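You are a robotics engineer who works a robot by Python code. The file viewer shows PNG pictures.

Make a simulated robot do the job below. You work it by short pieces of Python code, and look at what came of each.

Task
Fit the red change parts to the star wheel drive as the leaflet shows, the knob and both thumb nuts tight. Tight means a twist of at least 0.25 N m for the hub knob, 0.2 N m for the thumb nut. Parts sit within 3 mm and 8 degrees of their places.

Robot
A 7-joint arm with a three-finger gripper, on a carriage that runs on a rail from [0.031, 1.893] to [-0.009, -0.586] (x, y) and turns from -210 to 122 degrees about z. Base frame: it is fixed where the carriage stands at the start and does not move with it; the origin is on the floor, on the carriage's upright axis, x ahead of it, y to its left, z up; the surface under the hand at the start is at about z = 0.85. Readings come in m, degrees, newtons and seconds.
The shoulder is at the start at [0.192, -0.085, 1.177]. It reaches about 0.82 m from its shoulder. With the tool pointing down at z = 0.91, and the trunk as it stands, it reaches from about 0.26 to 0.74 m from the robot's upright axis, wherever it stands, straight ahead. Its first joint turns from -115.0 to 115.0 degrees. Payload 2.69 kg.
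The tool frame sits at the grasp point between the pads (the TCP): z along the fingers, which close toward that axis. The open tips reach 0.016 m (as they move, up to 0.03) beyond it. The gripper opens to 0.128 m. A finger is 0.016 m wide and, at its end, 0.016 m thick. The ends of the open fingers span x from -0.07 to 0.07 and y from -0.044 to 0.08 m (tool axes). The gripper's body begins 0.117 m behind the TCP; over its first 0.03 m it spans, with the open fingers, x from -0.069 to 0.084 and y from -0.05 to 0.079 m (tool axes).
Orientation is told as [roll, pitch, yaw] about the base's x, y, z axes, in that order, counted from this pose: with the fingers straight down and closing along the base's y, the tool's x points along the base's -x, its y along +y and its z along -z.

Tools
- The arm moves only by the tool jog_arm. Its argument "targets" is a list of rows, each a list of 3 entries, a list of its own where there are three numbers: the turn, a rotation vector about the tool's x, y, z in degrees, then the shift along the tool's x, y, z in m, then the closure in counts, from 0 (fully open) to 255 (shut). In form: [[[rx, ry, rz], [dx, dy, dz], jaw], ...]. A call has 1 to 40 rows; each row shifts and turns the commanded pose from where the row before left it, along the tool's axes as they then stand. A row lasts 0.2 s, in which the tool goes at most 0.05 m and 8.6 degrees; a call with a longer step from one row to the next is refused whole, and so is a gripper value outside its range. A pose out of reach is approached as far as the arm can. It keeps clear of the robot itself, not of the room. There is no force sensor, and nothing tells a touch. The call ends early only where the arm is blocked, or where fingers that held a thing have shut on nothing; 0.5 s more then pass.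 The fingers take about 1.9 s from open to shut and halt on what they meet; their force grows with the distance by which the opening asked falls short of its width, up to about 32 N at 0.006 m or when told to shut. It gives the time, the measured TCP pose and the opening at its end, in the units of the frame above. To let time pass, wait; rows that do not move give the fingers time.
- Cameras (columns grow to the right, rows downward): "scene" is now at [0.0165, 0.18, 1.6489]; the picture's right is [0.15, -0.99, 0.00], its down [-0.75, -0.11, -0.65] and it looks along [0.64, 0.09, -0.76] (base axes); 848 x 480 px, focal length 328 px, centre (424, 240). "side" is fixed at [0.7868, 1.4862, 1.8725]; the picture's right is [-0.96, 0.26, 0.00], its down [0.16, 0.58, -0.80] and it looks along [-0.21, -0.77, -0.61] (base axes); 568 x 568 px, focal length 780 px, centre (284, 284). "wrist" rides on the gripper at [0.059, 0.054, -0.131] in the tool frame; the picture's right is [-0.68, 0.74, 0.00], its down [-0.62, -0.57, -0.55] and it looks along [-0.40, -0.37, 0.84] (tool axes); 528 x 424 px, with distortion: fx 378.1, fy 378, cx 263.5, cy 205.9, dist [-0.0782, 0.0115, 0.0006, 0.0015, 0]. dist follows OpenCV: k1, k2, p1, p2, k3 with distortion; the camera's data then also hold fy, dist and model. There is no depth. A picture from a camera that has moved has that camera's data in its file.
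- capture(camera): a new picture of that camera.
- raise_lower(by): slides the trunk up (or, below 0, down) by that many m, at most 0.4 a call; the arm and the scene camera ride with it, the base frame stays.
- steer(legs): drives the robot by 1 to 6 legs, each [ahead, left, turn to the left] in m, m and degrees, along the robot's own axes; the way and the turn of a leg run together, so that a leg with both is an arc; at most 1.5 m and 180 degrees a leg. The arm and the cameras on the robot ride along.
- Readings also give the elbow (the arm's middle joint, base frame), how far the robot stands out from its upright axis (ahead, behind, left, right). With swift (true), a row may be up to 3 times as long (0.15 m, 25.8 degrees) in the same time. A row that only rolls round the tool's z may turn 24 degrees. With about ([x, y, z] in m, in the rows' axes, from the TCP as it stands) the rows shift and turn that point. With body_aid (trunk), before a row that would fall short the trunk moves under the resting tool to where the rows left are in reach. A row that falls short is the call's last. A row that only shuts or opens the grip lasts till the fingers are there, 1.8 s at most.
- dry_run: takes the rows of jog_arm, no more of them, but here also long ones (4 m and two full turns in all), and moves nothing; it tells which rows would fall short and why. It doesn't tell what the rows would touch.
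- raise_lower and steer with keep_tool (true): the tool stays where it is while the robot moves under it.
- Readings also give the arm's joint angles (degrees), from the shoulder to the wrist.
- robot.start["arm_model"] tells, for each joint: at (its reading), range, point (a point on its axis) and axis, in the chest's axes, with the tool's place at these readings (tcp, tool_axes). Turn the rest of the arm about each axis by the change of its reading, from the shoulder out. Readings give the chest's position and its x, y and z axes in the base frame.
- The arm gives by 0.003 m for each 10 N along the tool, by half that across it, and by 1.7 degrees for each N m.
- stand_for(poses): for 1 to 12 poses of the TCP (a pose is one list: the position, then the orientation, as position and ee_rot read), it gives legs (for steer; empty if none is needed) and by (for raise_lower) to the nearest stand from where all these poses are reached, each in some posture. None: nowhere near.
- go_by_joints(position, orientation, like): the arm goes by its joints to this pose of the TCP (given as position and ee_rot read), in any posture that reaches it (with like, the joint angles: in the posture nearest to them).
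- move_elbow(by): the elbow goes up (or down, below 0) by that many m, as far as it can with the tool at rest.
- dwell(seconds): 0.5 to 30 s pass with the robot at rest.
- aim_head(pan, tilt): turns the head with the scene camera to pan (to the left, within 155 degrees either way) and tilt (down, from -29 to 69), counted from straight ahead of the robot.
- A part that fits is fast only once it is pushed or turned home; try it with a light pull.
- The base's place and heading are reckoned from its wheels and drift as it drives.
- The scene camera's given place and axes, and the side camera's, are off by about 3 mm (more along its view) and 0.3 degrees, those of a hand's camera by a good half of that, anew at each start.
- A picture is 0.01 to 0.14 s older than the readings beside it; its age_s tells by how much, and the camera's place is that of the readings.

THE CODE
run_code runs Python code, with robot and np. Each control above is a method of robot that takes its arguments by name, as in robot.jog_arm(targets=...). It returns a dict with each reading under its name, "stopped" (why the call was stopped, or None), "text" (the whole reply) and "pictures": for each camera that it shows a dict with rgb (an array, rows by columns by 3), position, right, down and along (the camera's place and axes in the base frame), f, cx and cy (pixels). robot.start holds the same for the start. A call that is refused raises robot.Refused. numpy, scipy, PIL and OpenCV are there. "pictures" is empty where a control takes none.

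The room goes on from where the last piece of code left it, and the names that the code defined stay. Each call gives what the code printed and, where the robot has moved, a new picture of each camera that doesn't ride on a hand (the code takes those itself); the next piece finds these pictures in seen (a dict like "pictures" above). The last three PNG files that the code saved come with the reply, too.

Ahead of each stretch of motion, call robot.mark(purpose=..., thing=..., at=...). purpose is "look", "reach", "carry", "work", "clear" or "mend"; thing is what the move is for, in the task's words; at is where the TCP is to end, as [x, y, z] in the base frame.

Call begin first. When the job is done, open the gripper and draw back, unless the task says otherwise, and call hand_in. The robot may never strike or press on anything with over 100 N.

Request:
begin()

```text
The code runs in /workdir/runs/start0.
clock: 0.0
position: [0.499, -0.1745, 1.206]
ee_rot: [0.0, 0.0, -0.1]
gripper_width: 0.1282
joint angles: [32.8, -16.5, 10.0, 85.5, -31.6, 101.9, -47.9]
elbow: [0.2702, -0.1106, 1.4735]
trunk travel left (down, up): [-0.814, 0.176]
robot x, y, heading: [-0.0007, 0.0006, 0.1]
stands out: [0.579, 0.218, 2.105, 0.798]
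chest position: [-0.0001, 0.0004, 1.1963]
chest axes: [[1.0, 0.0, 0.0], [0.0, 1.0, 0.0], [0.0, 0.0, 1.0]]
head pan, tilt: [8.4, 49.6]
at 0 s; pictures: scene, side
```

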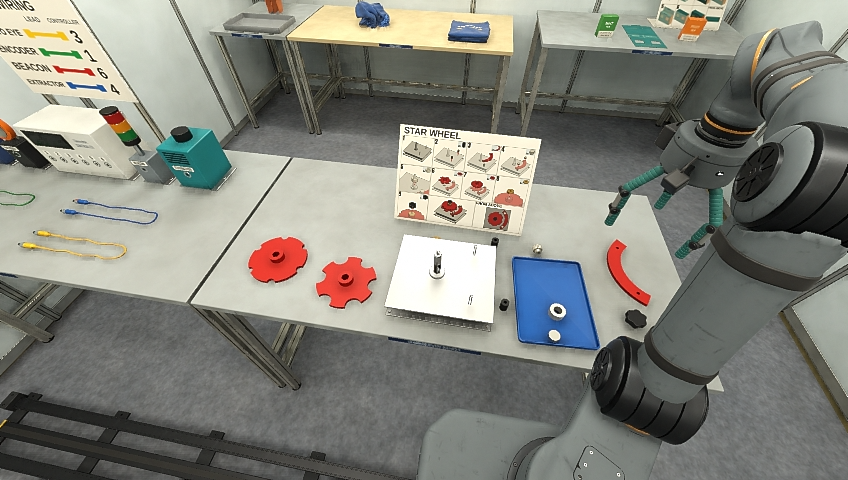

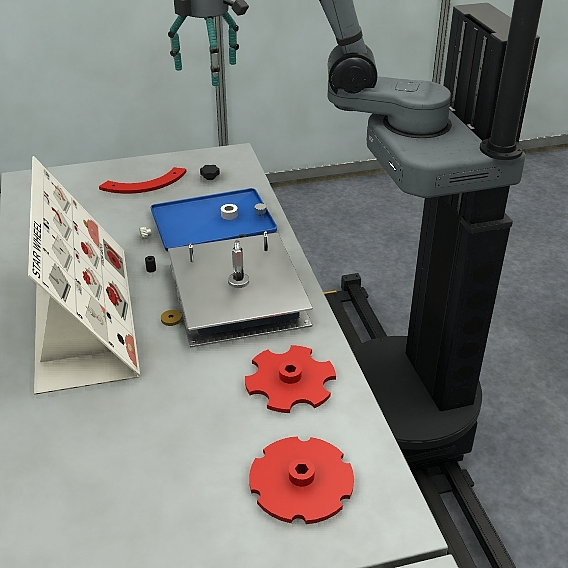

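```python
from PIL import Image
import cv2, json
s=robot.start
print(s.keys())
for k,v in s.items():
    if k not in('pictures','text'): print(k,v)
for k,p in s['pictures'].items():
    print(k,{a:b for a,b in p.items() if a!='rgb'})
def crop(p,x0,y0,x1,y1,sc,name):
    im=Image.fromarray(np.asarray(p['rgb']).astype(np.uint8)).crop((x0,y0,x1,y1))
    im=im.resize((int((x1-x0)*sc),int((y1-y0)*sc)),Image.BICUBIC); im.save(name)
crop(s['pictures']['scene'],385,115,555,245,7,'a.png')
w=robot.capture(camera='wrist')
print({a:b for a,b in w['pictures']['wrist'].items() if a!='rgb'})
Image.fromarray(w['pictures']['wrist']['rgb']).save('w.png')
crop(s['pictures']['scene'],370,215,670,365,4,'b.png')
```

```text
dict_keys(['stopped', 'text', 'clock', 'position', 'ee_rot', 'gripper_width', 'joint angles', 'elbow', 'trunk travel left (down, up)', 'robot x, y, heading', 'stands out', 'chest position', 'chest axes', 'head pan, tilt', 'pictures', 'arm_model'])
stopped None
clock 0.0
position [0.499, -0.1745, 1.206]
ee_rot [0.0, 0.0, -0.1]
gripper_width 0.1282
joint angles [32.8, -16.5, 10.0, 85.5, -31.6, 101.9, -47.9]
elbow [0.2702, -0.1106, 1.4735]
trunk travel left (down, up) [-0.814, 0.176]
robot x, y, heading [-0.0007, 0.0006, 0.1]
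stands out [0.579, 0.218, 2.105, 0.798]
chest position [-0.0001, 0.0004, 1.1963]
chest axes [[1.0, 0.0, 0.0], [0.0, 1.0, 0.0], [0.0, 0.0, 1.0]]
head pan, tilt [8.4, 49.6]
arm_model {'at': [32.8, -16.48, 9.98, 85.49, -31.6, 101.87, -47.92], 'range': [[-112.0, 112.0], [-135.0, 135.0], [-18.0, 155.0], [2.0, 147.0], [-164.0, 164.0], [-164.0, 164.0], [-172.0, 172.0]], 'point': [[0.06, 0.0, -0.1], [0.192, -0.0851, -0.02], [0.192, -0.0851, 0.0], [0.2729, -0.1088, 0.2768], [0.3474, -0.1306, 0.3046], [0.4988, -0.1749, 0.2895], [0.4989, -0.1749, 0.2195]], 'axis': [[0.0, 0.0, -1.0], [0.0, 0.0, -1.0], [0.2811, 0.9597, 0.0], [0.2811, 0.9597, 0.0], [0.9553, -0.2798, -0.0954], [0.6436, 0.58, -0.4993], [0.0007, 0.0007, -1.0]], 'slides': [False, False, False, False, False, False, False], 'tcp': [0.499, -0.1748, 0.0095], 'tool_axes': [[-1.0, 0.001, -0.0007], [0.001, 1.0, 0.0007], [0.0007, 0.0007, -1.0]]}
scene {'position': array([0.0165, 0.18  , 1.6489]), 'right': array([ 0.1461, -0.9893,  0.    ]), 'down': array([-0.7539, -0.1113, -0.6475]), 'along': array([ 0.6406,  0.0946, -0.762 ]), 'f': 328.2, 'cx': 424.0, 'cy': 240.0, 'age_s': 0.089}
wrist {'position': array([ 0.4417, -0.1212,  1.3387]), 'right': array([0.6774, 0.7356, 0.0015]), 'down': array([ 0.6146, -0.567 ,  0.5485]), 'along': array([ 0.4043, -0.3706, -0.8361]), 'f': 378.1, 'cx': 263.5, 'cy': 205.9, 'fy': 378.0, 'dist': array([-0.0782,  0.0115,  0.0006,  0.0015,  0.    ]), 'model': 'radial', 'age_s': 0.08}
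side {'position': array([0.7868, 1.4862, 1.8725]), 'right': array([-0.9643,  0.2648,  0.    ]), 'down': array([ 0.1607,  0.585 , -0.795 ]), 'along': array([-0.2105, -0.7666, -0.6066]), 'f': 780.3, 'cx': 284.0, 'cy': 284.0, 'age_s': 0.075}
{'position': array([ 0.4417, -0.1212,  1.3387]), 'right': array([0.6774, 0.7356, 0.0015]), 'down': array([ 0.6146, -0.567 ,  0.5485]), 'along': array([ 0.4043, -0.3706, -0.8361]), 'f': 378.1, 'cx': 263.5, 'cy': 205.9, 'fy': 378.0, 'dist': array([-0.0782,  0.0115,  0.0006,  0.0015,  0.    ]), 'model': 'radial', 'age_s': 0.08}
at 0 s; pictures: a.png, w.png, b.png
```

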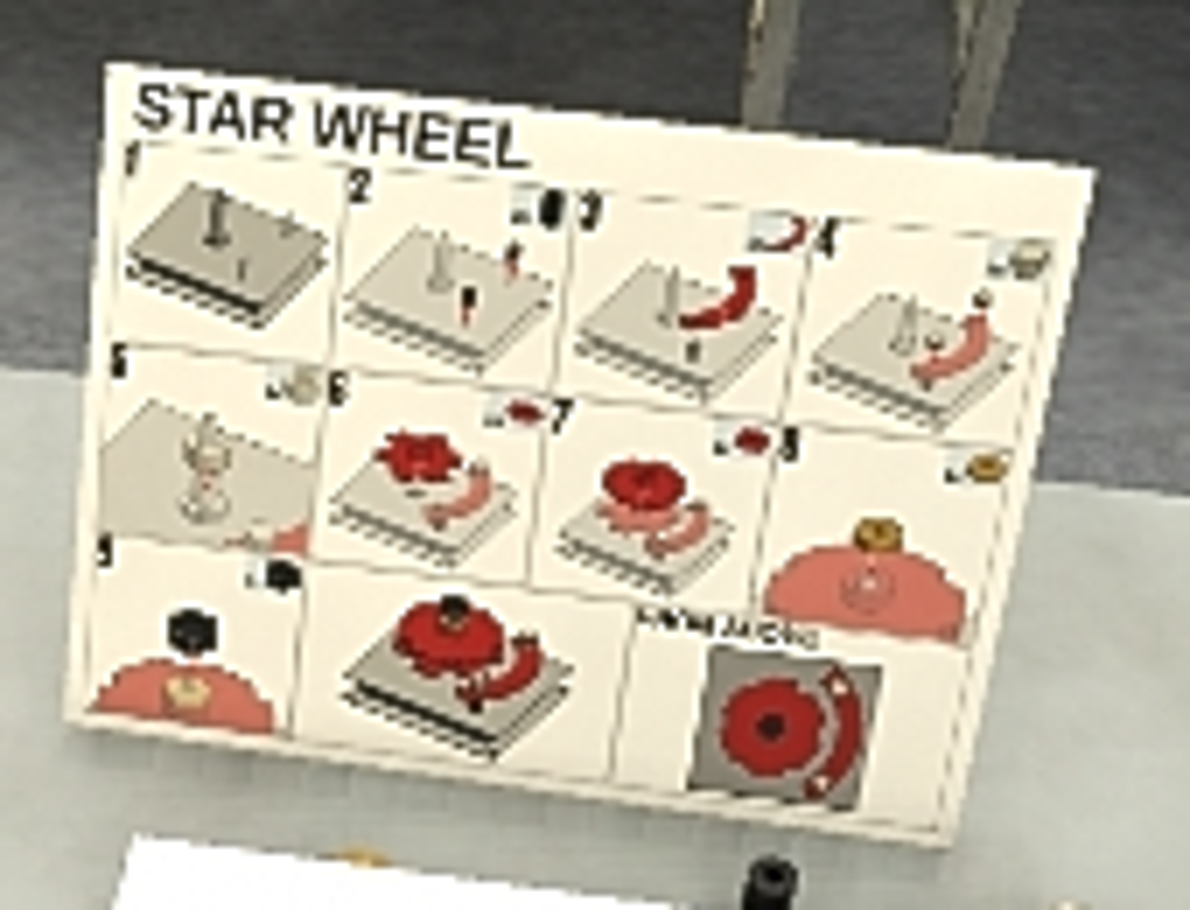

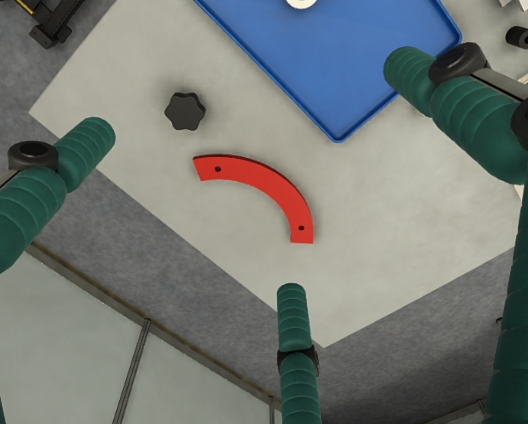

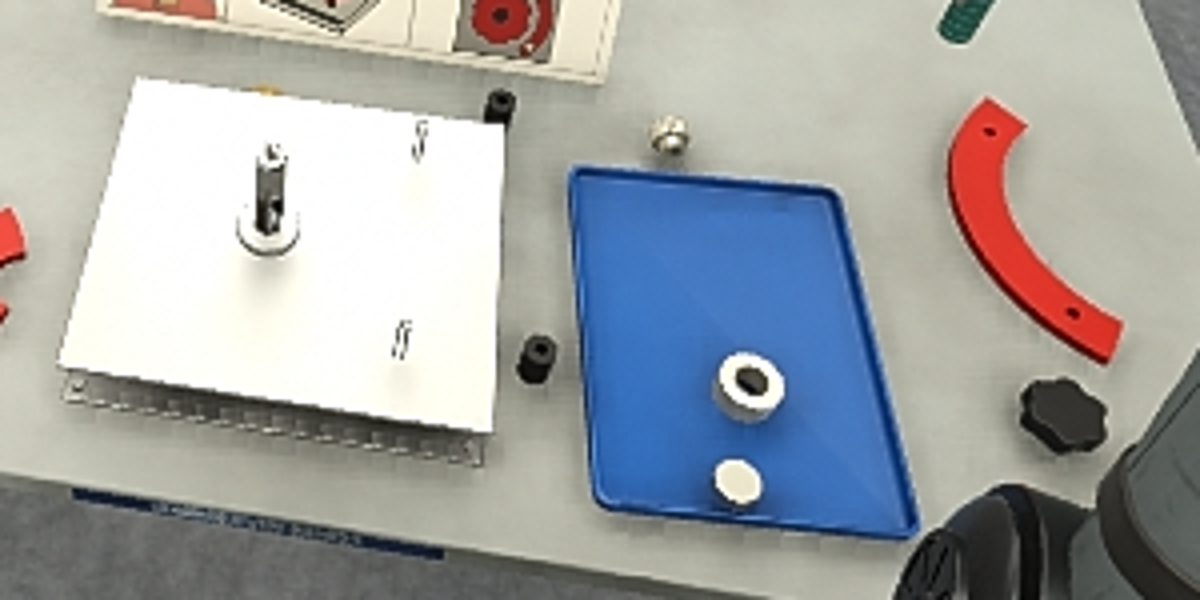

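```python
sd=s['pictures']['side']
crop(sd,90,150,300,280,6,'a.png')
crop(sd,140,220,330,360,6,'b.png')
crop(sd,230,330,370,540,5,'c.png')
```

```text
at 0 s; pictures: a.png, b.png, c.png
```

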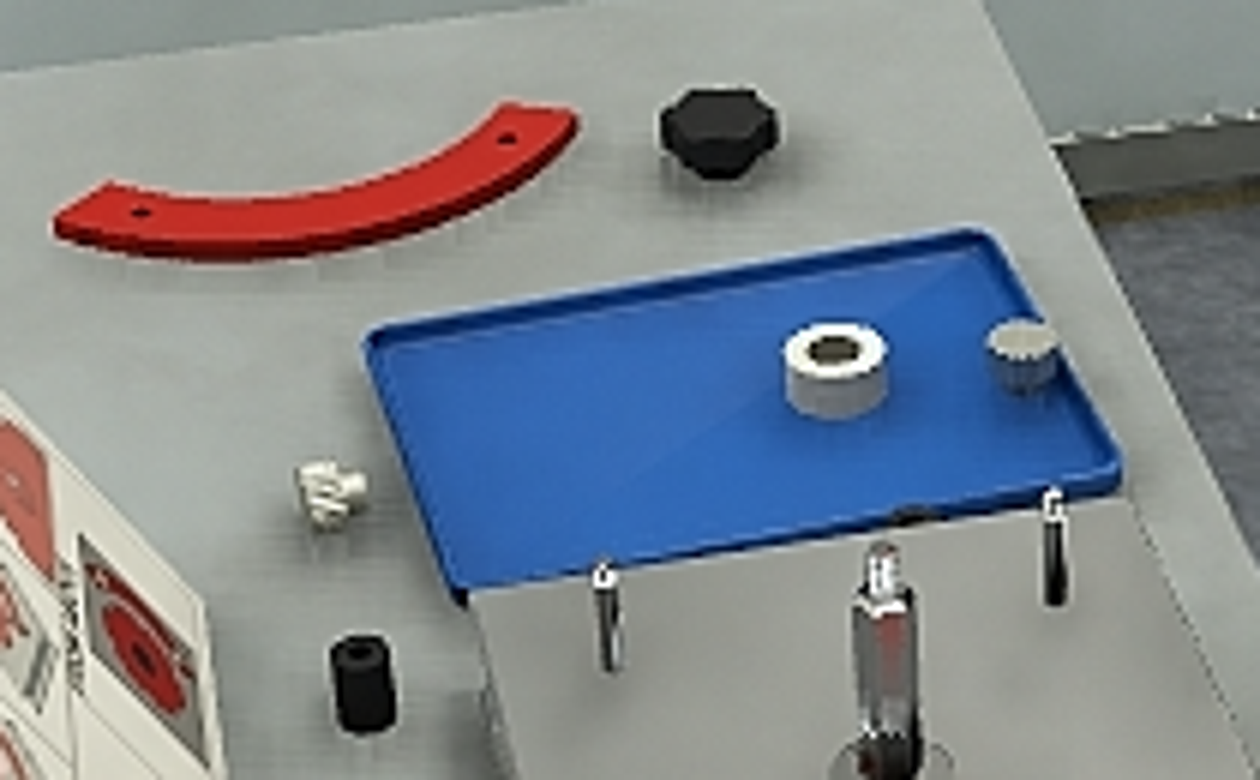

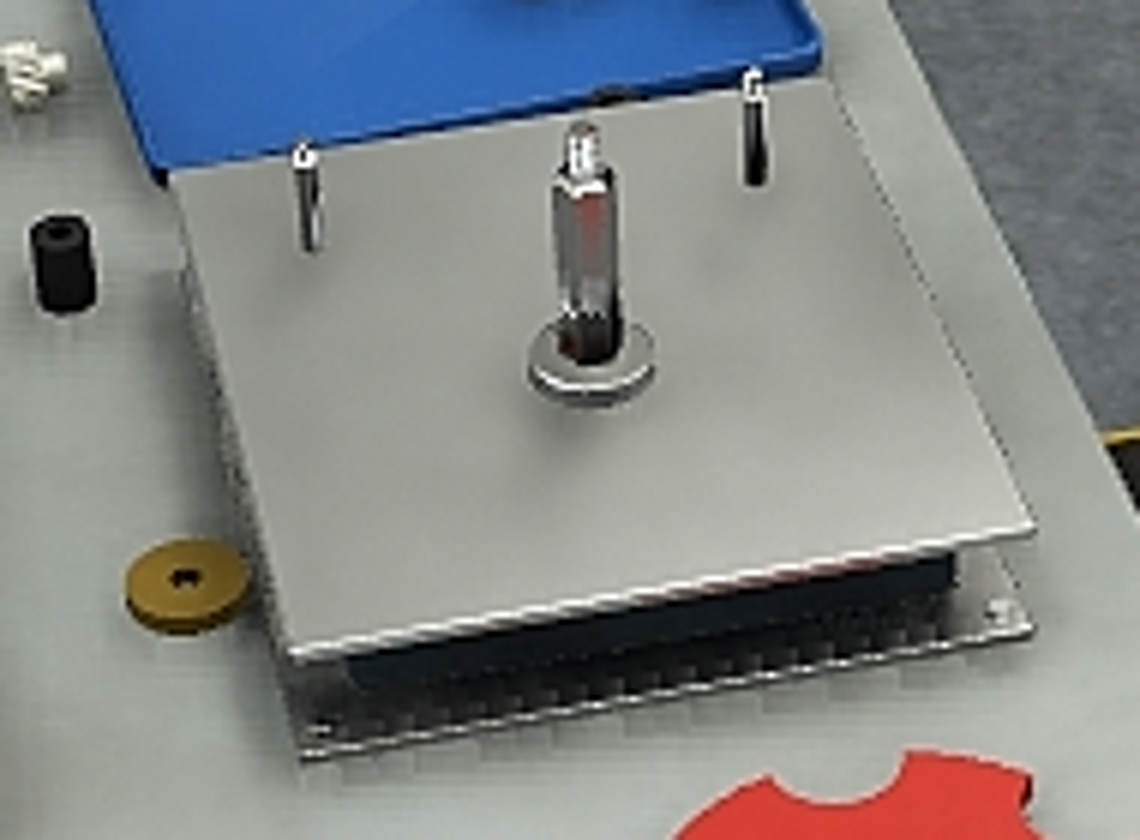

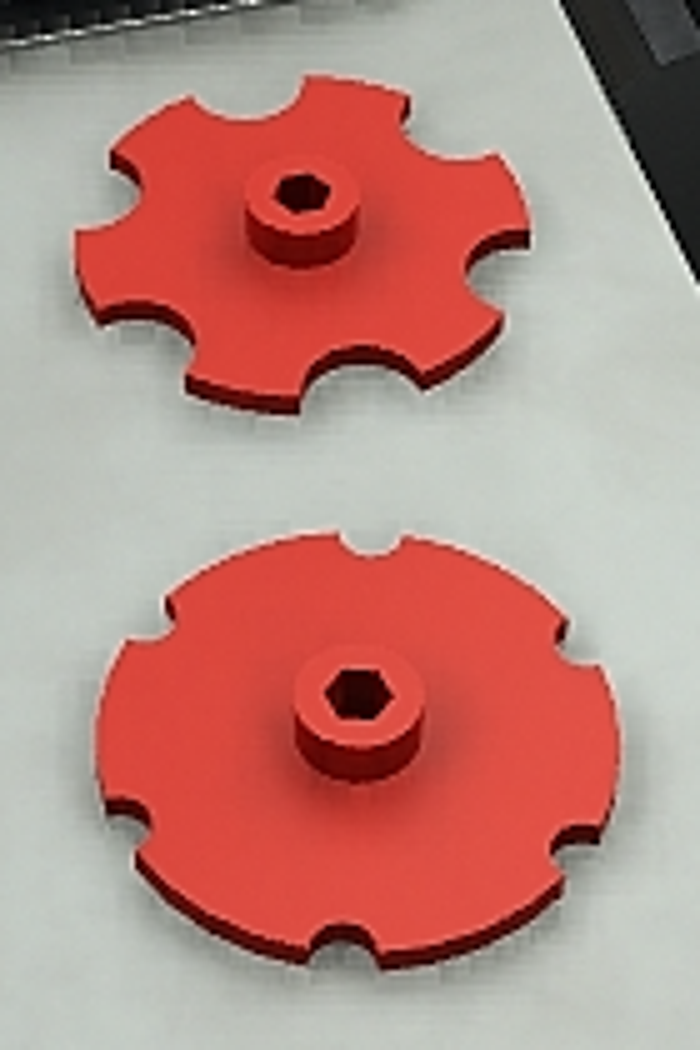

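```python
from scipy.spatial.transform import Rotation as Rot
from scipy.optimize import least_squares
np.set_printoptions(precision=4,suppress=True,linewidth=160)
def camR(p):
    M=np.array([p['right'],p['down'],p['along']],float)
    u,_,vt=np.linalg.svd(M); return u@vt
def Kof(p): return np.array([[p['f'],0,p['cx']],[0,p.get('fy',p['f']),p['cy']],[0,0,1.]])
def off(p): return 0.5 if 'dist' in p else 0.0   # continuous coords (pixel centre at +0.5)
def ray(p,uv):
    uv=np.array(uv,float)-off(p)
    if 'dist' in p:
        n=cv2.undistortPointsIter(uv.reshape(1,1,2),Kof(p),np.array(p['dist'],float),None,None,(3,50,1e-10)).ravel()
    else: n=(uv-[p['cx'],p['cy']])/p['f']
    d=camR(p).T@np.array([n[0],n[1],1]); return np.array(p['position'],float),d/np.linalg.norm(d)
def proj(p,P):
    P=np.atleast_2d(np.array(P,float)); c=(P-np.array(p['position']))@camR(p).T
    x=c[:,0]/c[:,2];y=c[:,1]/c[:,2]
    if 'dist' in p:
        k1,k2,p1,p2,k3=p['dist'];r2=x*x+y*y;g=1+k1*r2+k2*r2**2+k3*r2**3
        x,y=x*g+2*p1*x*y+p2*(r2+2*x*x),y*g+p1*(r2+2*y*y)+2*p2*x*y
    return np.stack([p['f']*x+p['cx'],p.get('fy',p['f'])*y+p['cy']],1)+off(p)
def onz(p,uv,z):
    o,d=ray(p,uv); return o+d*(z-o[2])/d[2]
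def tri(*obs):
    A=np.zeros((3,3));b=np.zeros(3);L=[]
    for p,uv in obs:
        o,d=ray(p,uv);M=np.eye(3)-np.outer(d,d);A+=M;b+=M@o;L.append((o,M))
    X=np.linalg.solve(A,b); return X,np.array([np.linalg.norm(M@(X-o)) for o,M in L])
sc0=s['pictures']['scene'];sd0=sd
B=lambda x,y:(370+x/4,215+y/4); SA=lambda x,y:(90+x/6,150+y/6); SB=lambda x,y:(140+x/6,220+y/6); SC=lambda x,y:(230+x/5,330+y/5)
pts={'guide hole far':(B(990,131),SA(141,212)),'guide hole near':(B(1073,313),SA(507,138)),
'knob top':(B(1064,410),SA(719,115)),'collar top':(B(751,380),SA(835,349)),'nutA top':(B(738,481),SA(1022,340)),
'nutB':(B(670,134),SA(328,493)),'spacer far top':(B(501,99),SA(360,650)),'spacer near top':(B(540,347),SA(912,517)),
'stud far top':(B(421,122),SA(603,562)),'stud near top':(B(405,322),SA(1052,490)),'stud far base':(B(418,159),SA(611,667)),'stud near base':(B(399,356),SA(1056,601)),
'shaft top':(B(272,147),SA(881,546)),'deck FL':(B(137,77),SB(289,652)),'deck NL':(B(59,365),SB(1036,525)),'deck FR':(B(505,125),SB(168,174)),'deck NR':(B(492,431),SB(826,78)),
'wheel1 hub':((344,276),SC(302,192)),'wheel2 hub':((276,255),SC(359,693))}
for k,(a,b) in pts.items(): print(k,*tri((sc0,a),(sd0,b)))
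print('washer',onz(sd0,SB(186,578),0.856))
crop(sc0,235,225,395,320,7,'a.png')
```

```text
guide hole far [ 0.7456 -0.3254  0.8509] [0.0011 0.0011]
guide hole near [ 0.5831 -0.3455  0.8514] [0.0021 0.0021]
knob top [ 0.4937 -0.3086  0.8691] [0.0026 0.0026]
collar top [ 0.4857 -0.1092  0.8683] [0.0015 0.0015]
nutA top [ 0.4115 -0.0925  0.8702] [0.0017 0.0017]
nutB [ 0.6972 -0.0738  0.8594] [0.0001 0.0001]
spacer far top [0.7005 0.0579 0.875 ] [0.0002 0.0002]
spacer near top [0.4853 0.0301 0.8766] [0.0015 0.0015]
stud far top [0.6155 0.1224 0.94  ] [0.0018 0.0018]
stud near top [0.4522 0.1245 0.9426] [0.0027 0.0027]
stud far base [0.6168 0.1201 0.8944] [0.0003 0.0003]
stud near base [0.4531 0.1245 0.8956] [0.0007 0.0007]
shaft top [0.5346 0.2193 0.9955] [0.0022 0.0022]
deck FL [0.6632 0.3372 0.8948] [0.001 0.001]
deck NL [0.4135 0.3408 0.8957] [0.0003 0.0003]
deck FR [0.6593 0.0577 0.8926] [0.0002 0.0002]
deck NR [0.4101 0.064  0.8941] [0.0011 0.0011]
wheel1 hub [0.4988 0.4794 0.8786] [0.0007 0.0007]
wheel2 hub [0.5436 0.7042 0.8748] [0.0012 0.0012]
washer [0.6848 0.2454 0.856 ]
at 0 s; pictures: a.png
```

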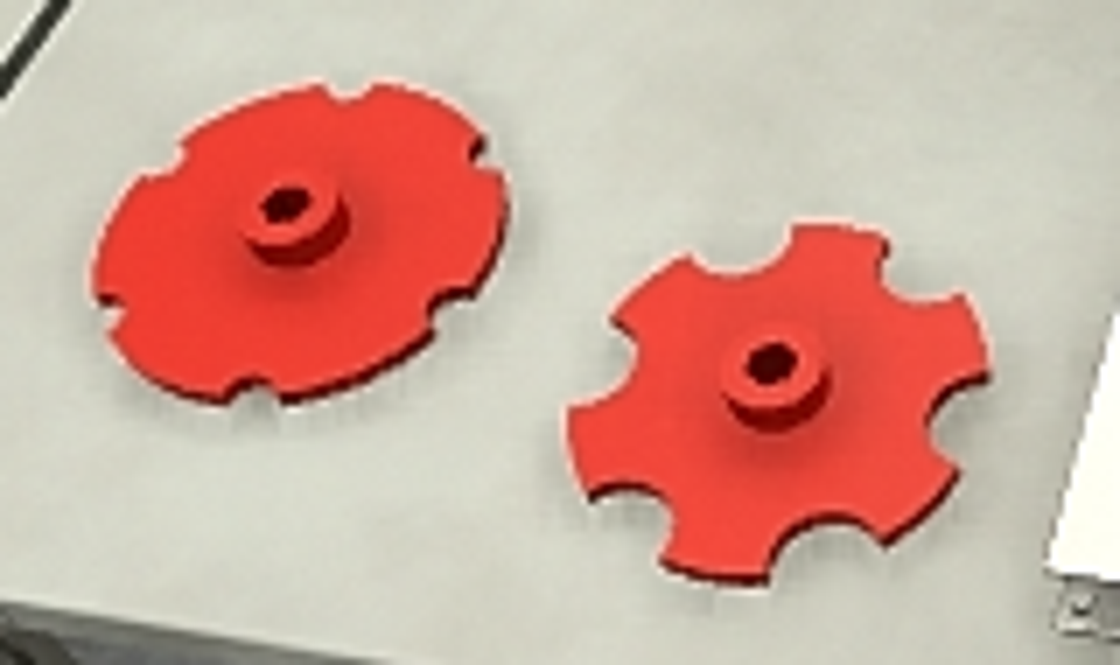

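```python
R0=np.diag([-1.,1,-1])
def RE(e): return Rot.from_euler('xyz',e,degrees=True).as_matrix()@R0
def RY(y): return RE([0,0,y])
def EU(R): return Rot.from_matrix(R@R0.T).as_euler('xyz',degrees=True)
class C: pass
C.p=np.array(s['position'],float);C.R=RE(s['ee_rot']);C.j=0
def J(w): return float(np.clip(255*(1-w/0.128),0,255))
def plan(wps,sm=2.0,start=None):
    # wps: dicts p,R,j,v (m/row),w (deg/row)
    p,R,j=start if start else (C.p,C.R,C.j)
    T=[0];P=[np.array(p)];Rs=[R];Js=[j]
    for w in wps:
        p2=np.array(w.get('p',P[-1]),float);R2=w.get('R',Rs[-1]);j2=w.get('j',Js[-1])
        a=np.degrees(Rot.from_matrix(Rs[-1].T@R2).magnitude())
        dt=max(np.linalg.norm(p2-P[-1])/w.get('v',0.035),a/w.get('w',8.0),abs(j2-Js[-1])/26,w.get('t',1e-3))
        T.append(T[-1]+dt);P.append(p2);Rs.append(R2);Js.append(j2)
    T=np.array(T);P=np.array(P)
    from scipy.spatial.transform import Slerp
    sl=Slerp(T,Rot.from_matrix(np.array(Rs)))
    n=int(np.ceil(T[-1]+sm-1e-6));out=[]
    for t in np.linspace(0,T[-1]+sm,n+1)[1:]:
        tt=np.clip(np.linspace(t-sm,t,21),0,T[-1])
        out.append((np.array([np.interp(tt,T,P[:,k]).mean() for k in range(3)]),sl(tt).mean().as_matrix(),np.interp(tt,T,Js).mean()))
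    rows=[]
    for p2,R2,j2 in out:
        rv=np.degrees(Rot.from_matrix(R.T@R2).as_rotvec());d=R.T@(p2-p)
        rows.append([[round(float(x),5) for x in rv],[round(float(x),7) for x in d],int(round(j2))]);p,R=p2,R2
    return rows,out
LOG=[]
def show(r):
    print('t',r['clock'],'pos',r['position'],'rot',r['ee_rot'],'w',r['gripper_width'],'q',r['joint angles'],'stop',r['stopped'],'| err mm',np.round((np.array(r['position'])-C.p)*1e3,1),'deg',np.round(np.degrees(Rot.from_matrix(RE(r['ee_rot'])@C.R.T).as_rotvec()),2))
def run(rows,out,quiet=False):
    for i in range(0,len(rows),40):
        r=robot.jog_arm(targets=rows[i:i+40]);k=min(i+40,len(rows))-1
        C.p,C.R,C.j=out[k][0],out[k][1],rows[k][2];C.r=r
        LOG.append((C.p.copy(),C.R.copy(),C.j,{a:b for a,b in r.items() if a!='pictures'}))
        if r['stopped']: print('STOPPED',r['text']);break
    if not quiet: show(r)
    return r
def go(*wps,sm=2.0,quiet=False): return run(*plan(wps,sm),quiet=quiet)
def dry(*wps,sm=2.0):
    rows,_=plan(wps,sm); print(len(rows),'rows:',robot.dry_run(targets=rows[:40])['text'])
def grip(j): return run([[[0,0,0],[0,0,0],int(j)]],[(C.p,C.R,j)])
PIC={}
def snap(name,cam='wrist',sc=2,save=True):
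    r=robot.capture(camera=cam);p=r['pictures'][cam];p['read']={a:b for a,b in (r if 'position' in r else C.r).items() if a!='pictures'};p['cmd']=(C.p.copy(),C.R.copy());PIC[name]=p
    if save:
        h,w_=p['rgb'].shape[:2];crop(p,0,0,w_,h,sc,name+'.png')
    return p
C.r=s
snap('w0',save=False)
print(w.keys())
dry(dict(p=[0.485,0.02,1.17],R=RY(60),j=J(0.06)),dict(p=[0.485,0.03,0.89]))
for nm,ps in dict(guide=[0.66,-0.30,0.876,0,0,7],washer=[0.685,0.245,0.876,0,0,30],sp=[0.70,0.058,0.885,0,0,60],w1=[0.499,0.479,0.89,0,0,60],w2=[0.544,0.704,0.89,0,0,60]).items():
    print(nm,robot.stand_for(poses=[ps])['text'])
```

```text
dict_keys(['stopped', 'text', 'taken', 'pictures'])
18 rows: every row is in reach
guide legs: [[-0.0037, -0.2298, 0.0], [0.0, 0.0, 15.0]]
by: 0.0
washer legs: [[0.0037, 0.231, 0.0], [0.0, 0.0, 15.0]]
by: 0.0
sp legs: [[0.001, 0.0592, 0.0], [0.0, 0.0, 15.0]]
by: 0.0
w1 legs: [[0.0046, 0.2842, 0.0]]
by: 0.0
w2 legs: [[0.0086, 0.5309, 0.0]]
by: 0.0
at 0 s; pictures: scene, side
```

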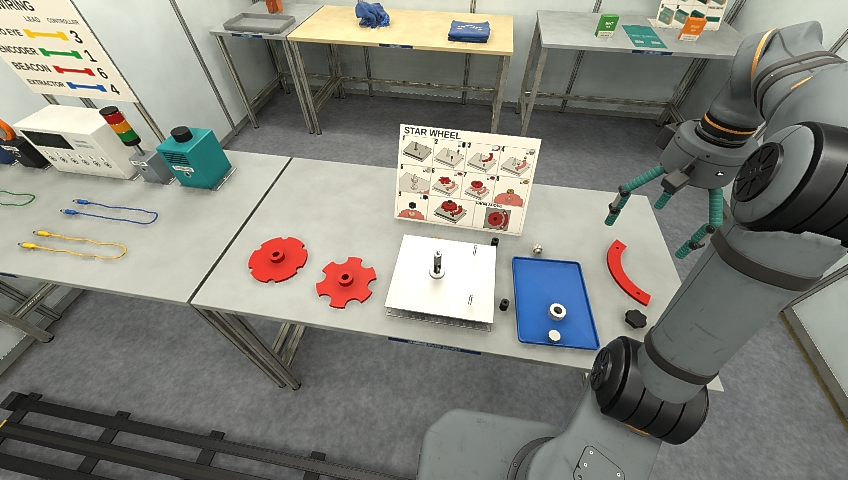

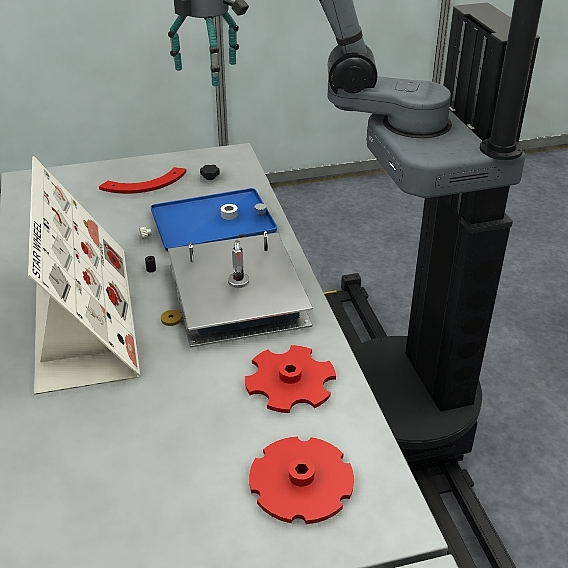

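```python
for nm,ps in dict(guide=[0.66,-0.30,0.876,0,0,7],washer=[0.685,0.245,0.876,0,0,30],sp=[0.70,0.058,0.885,0,0,60],nutB=[0.697,-0.074,0.878,0,0,-90],w1=[0.499,0.479,0.89,0,0,60],knob=[0.494,-0.309,0.88,0,0,0]).items():
    print(nm); dry(dict(p=[ps[0],ps[1],1.02],R=RE(ps[3:])),dict(p=ps[:3]))
A_=lambda x,y:(385+x/7,115+y/7)
for k,a,b in [('leaf TL',A_(107,62),(33,156)),('leaf BL',A_(63,720),(140,375)),('leaf BR',A_(950,848),(124,250)),('leaf TR',A_(1097,171),(33,156)),('leaf TL2',A_(107,62),(29,277))]:
    print(k,*tri((sc0,a),(sd0,b)))
for q in [B(570,167),B(840,187),B(920,538),B(593,505)]: print(onz(sc0,q,0.857))
crop(sd,150,0,270,100,8,'a.png')
```

```text
guide
15 rows: every row is in reach
washer
21 rows: every row is in reach
sp
17 rows: every row is in reach
nutB
18 rows: every row is in reach
w1
26 rows: every row is in reach
knob
13 rows: every row is in reach
leaf TL [0.8414 0.3375 1.2319] [0.0672 0.0672]
leaf BL [0.7675 0.3941 0.8517] [0.0013 0.0013]
leaf BR [ 0.7512 -0.0277  0.849 ] [0.0004 0.0004]
leaf TR [ 0.9047 -0.0373  1.107 ] [0.0001 0.0001]
leaf TL2 [0.9201 0.3887 1.109 ] [0.0029 0.0029]
[0.6554 0.0029 0.857 ]
[ 0.6658 -0.1968  0.857 ]
[ 0.3949 -0.203   0.857 ]
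[ 0.387  -0.0043  0.857 ]
at 0 s; pictures: scene, side, a.png
```

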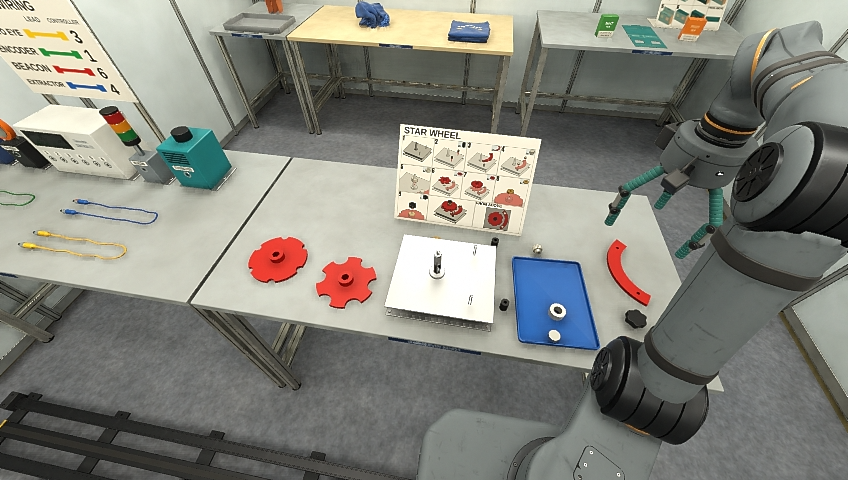

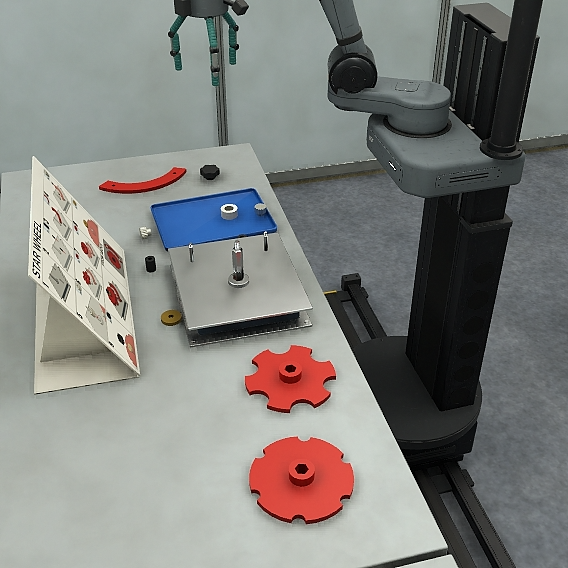

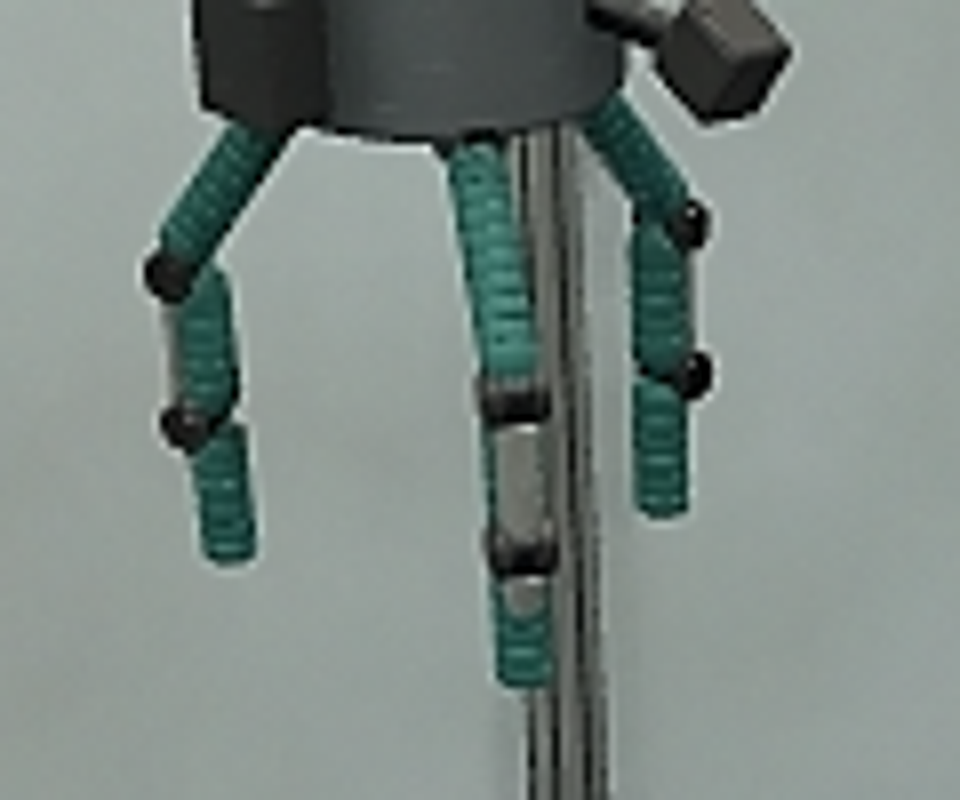

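```python
robot.mark(purpose='reach',thing='near spacer',at=[0.485,0.030,0.885])
r=go(dict(p=[0.485,0.025,1.14],R=RY(60),j=J(0.05)))
print(r['text'],r['pictures'].keys())
p=snap('w1',sc=2.5)
```

```text
t 2.5 pos [0.4832, 0.0257, 1.1413] rot [-0.1, -0.1, 60.0] w 0.0503 q [20.0, -36.0, 4.8, 108.2, -22.5, 79.1, -66.4] stop None | err mm [-1.8  0.7  1.3] deg [ 0.04 -0.14 -0.  ]
clock: 2.5
position: [0.4832, 0.0257, 1.1413]
ee_rot: [-0.1, -0.1, 60.0]
gripper_width: 0.0503
joint angles: [20.0, -36.0, 4.8, 108.2, -22.5, 79.1, -66.4]
elbow: [0.2663, -0.0371, 1.4796]
joints allow a turn about the tool's z of: [260.0, -110.0]
trunk travel left (down, up): [-0.814, 0.176]
robot x, y, heading: [-0.0007, 0.0006, 0.1]
stands out: [0.552, 0.219, 2.105, 0.798]
chest position: [-0.0002, 0.0005, 1.1963]
chest axes: [[1.0, 0.0, 0.0001], [0.0, 1.0, -0.0001], [-0.0001, 0.0001, 1.0]]
head pan, tilt: [8.4, 49.6] dict_keys([])
at 2 s; pictures: scene, side, w1.png
```

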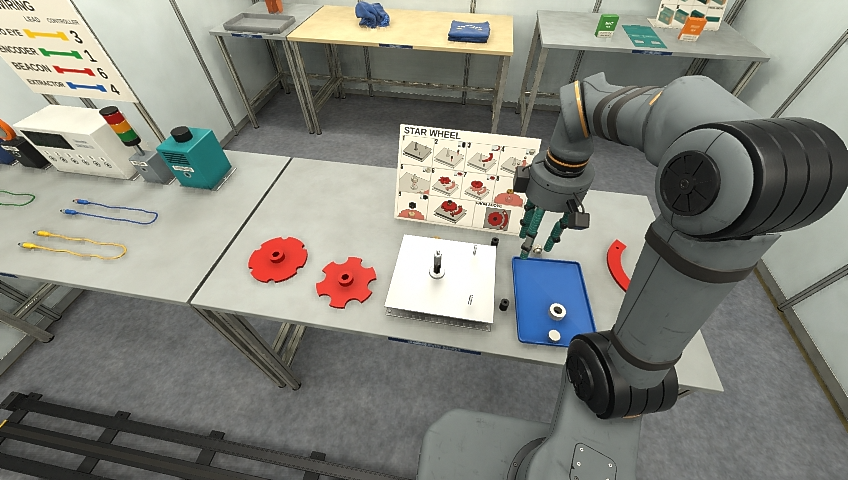

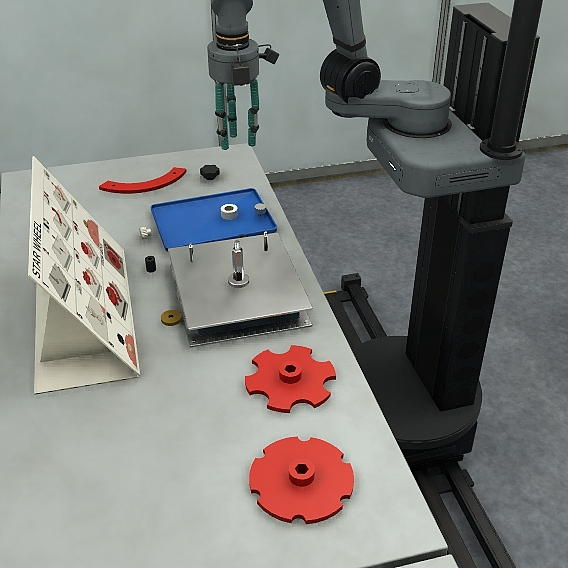

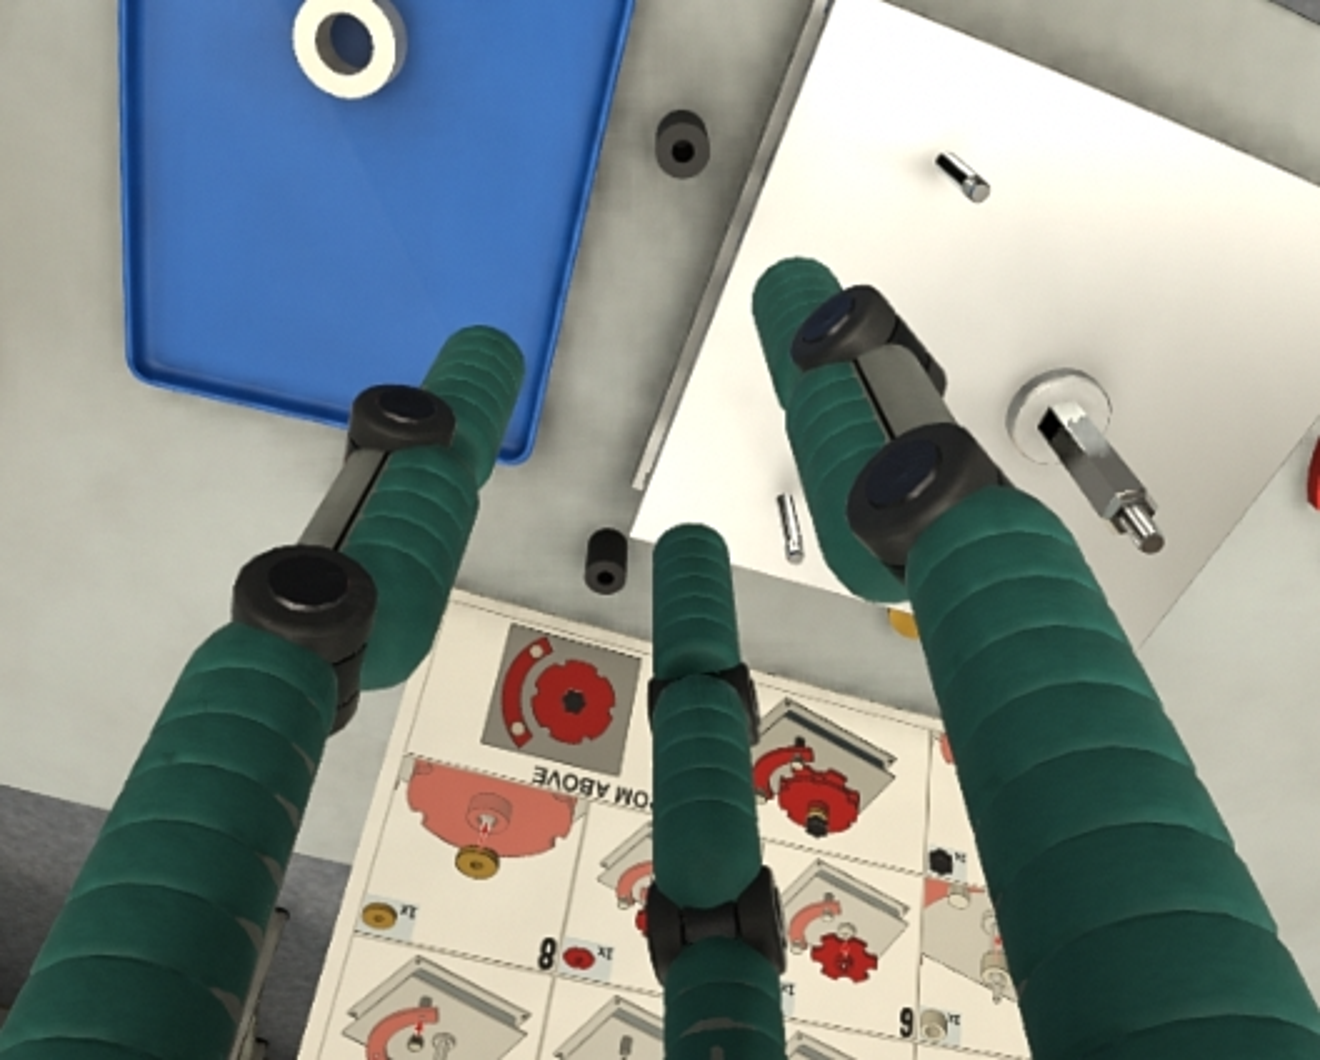

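```python
r=go(dict(p=[0.485,0.029,0.945],j=J(0.036)))
p=snap('w2',sc=2.5)
im=Image.fromarray(PIC['w1']['rgb']).crop((120,230,420,424)).rotate(180).resize((1500,970),Image.BICUBIC);im.save('a.png')
```

```text
t 4.5 pos [0.4852, 0.0282, 0.944] rot [-0.1, 0.0, 59.9] w 0.0366 q [21.3, -38.4, 29.9, 128.7, -6.5, 24.7, -49.0] stop None | err mm [ 0.2 -0.8 -1. ] deg [-0.05 -0.09 -0.1 ]
at 4 s; pictures: scene, side, w2.png, a.png
```

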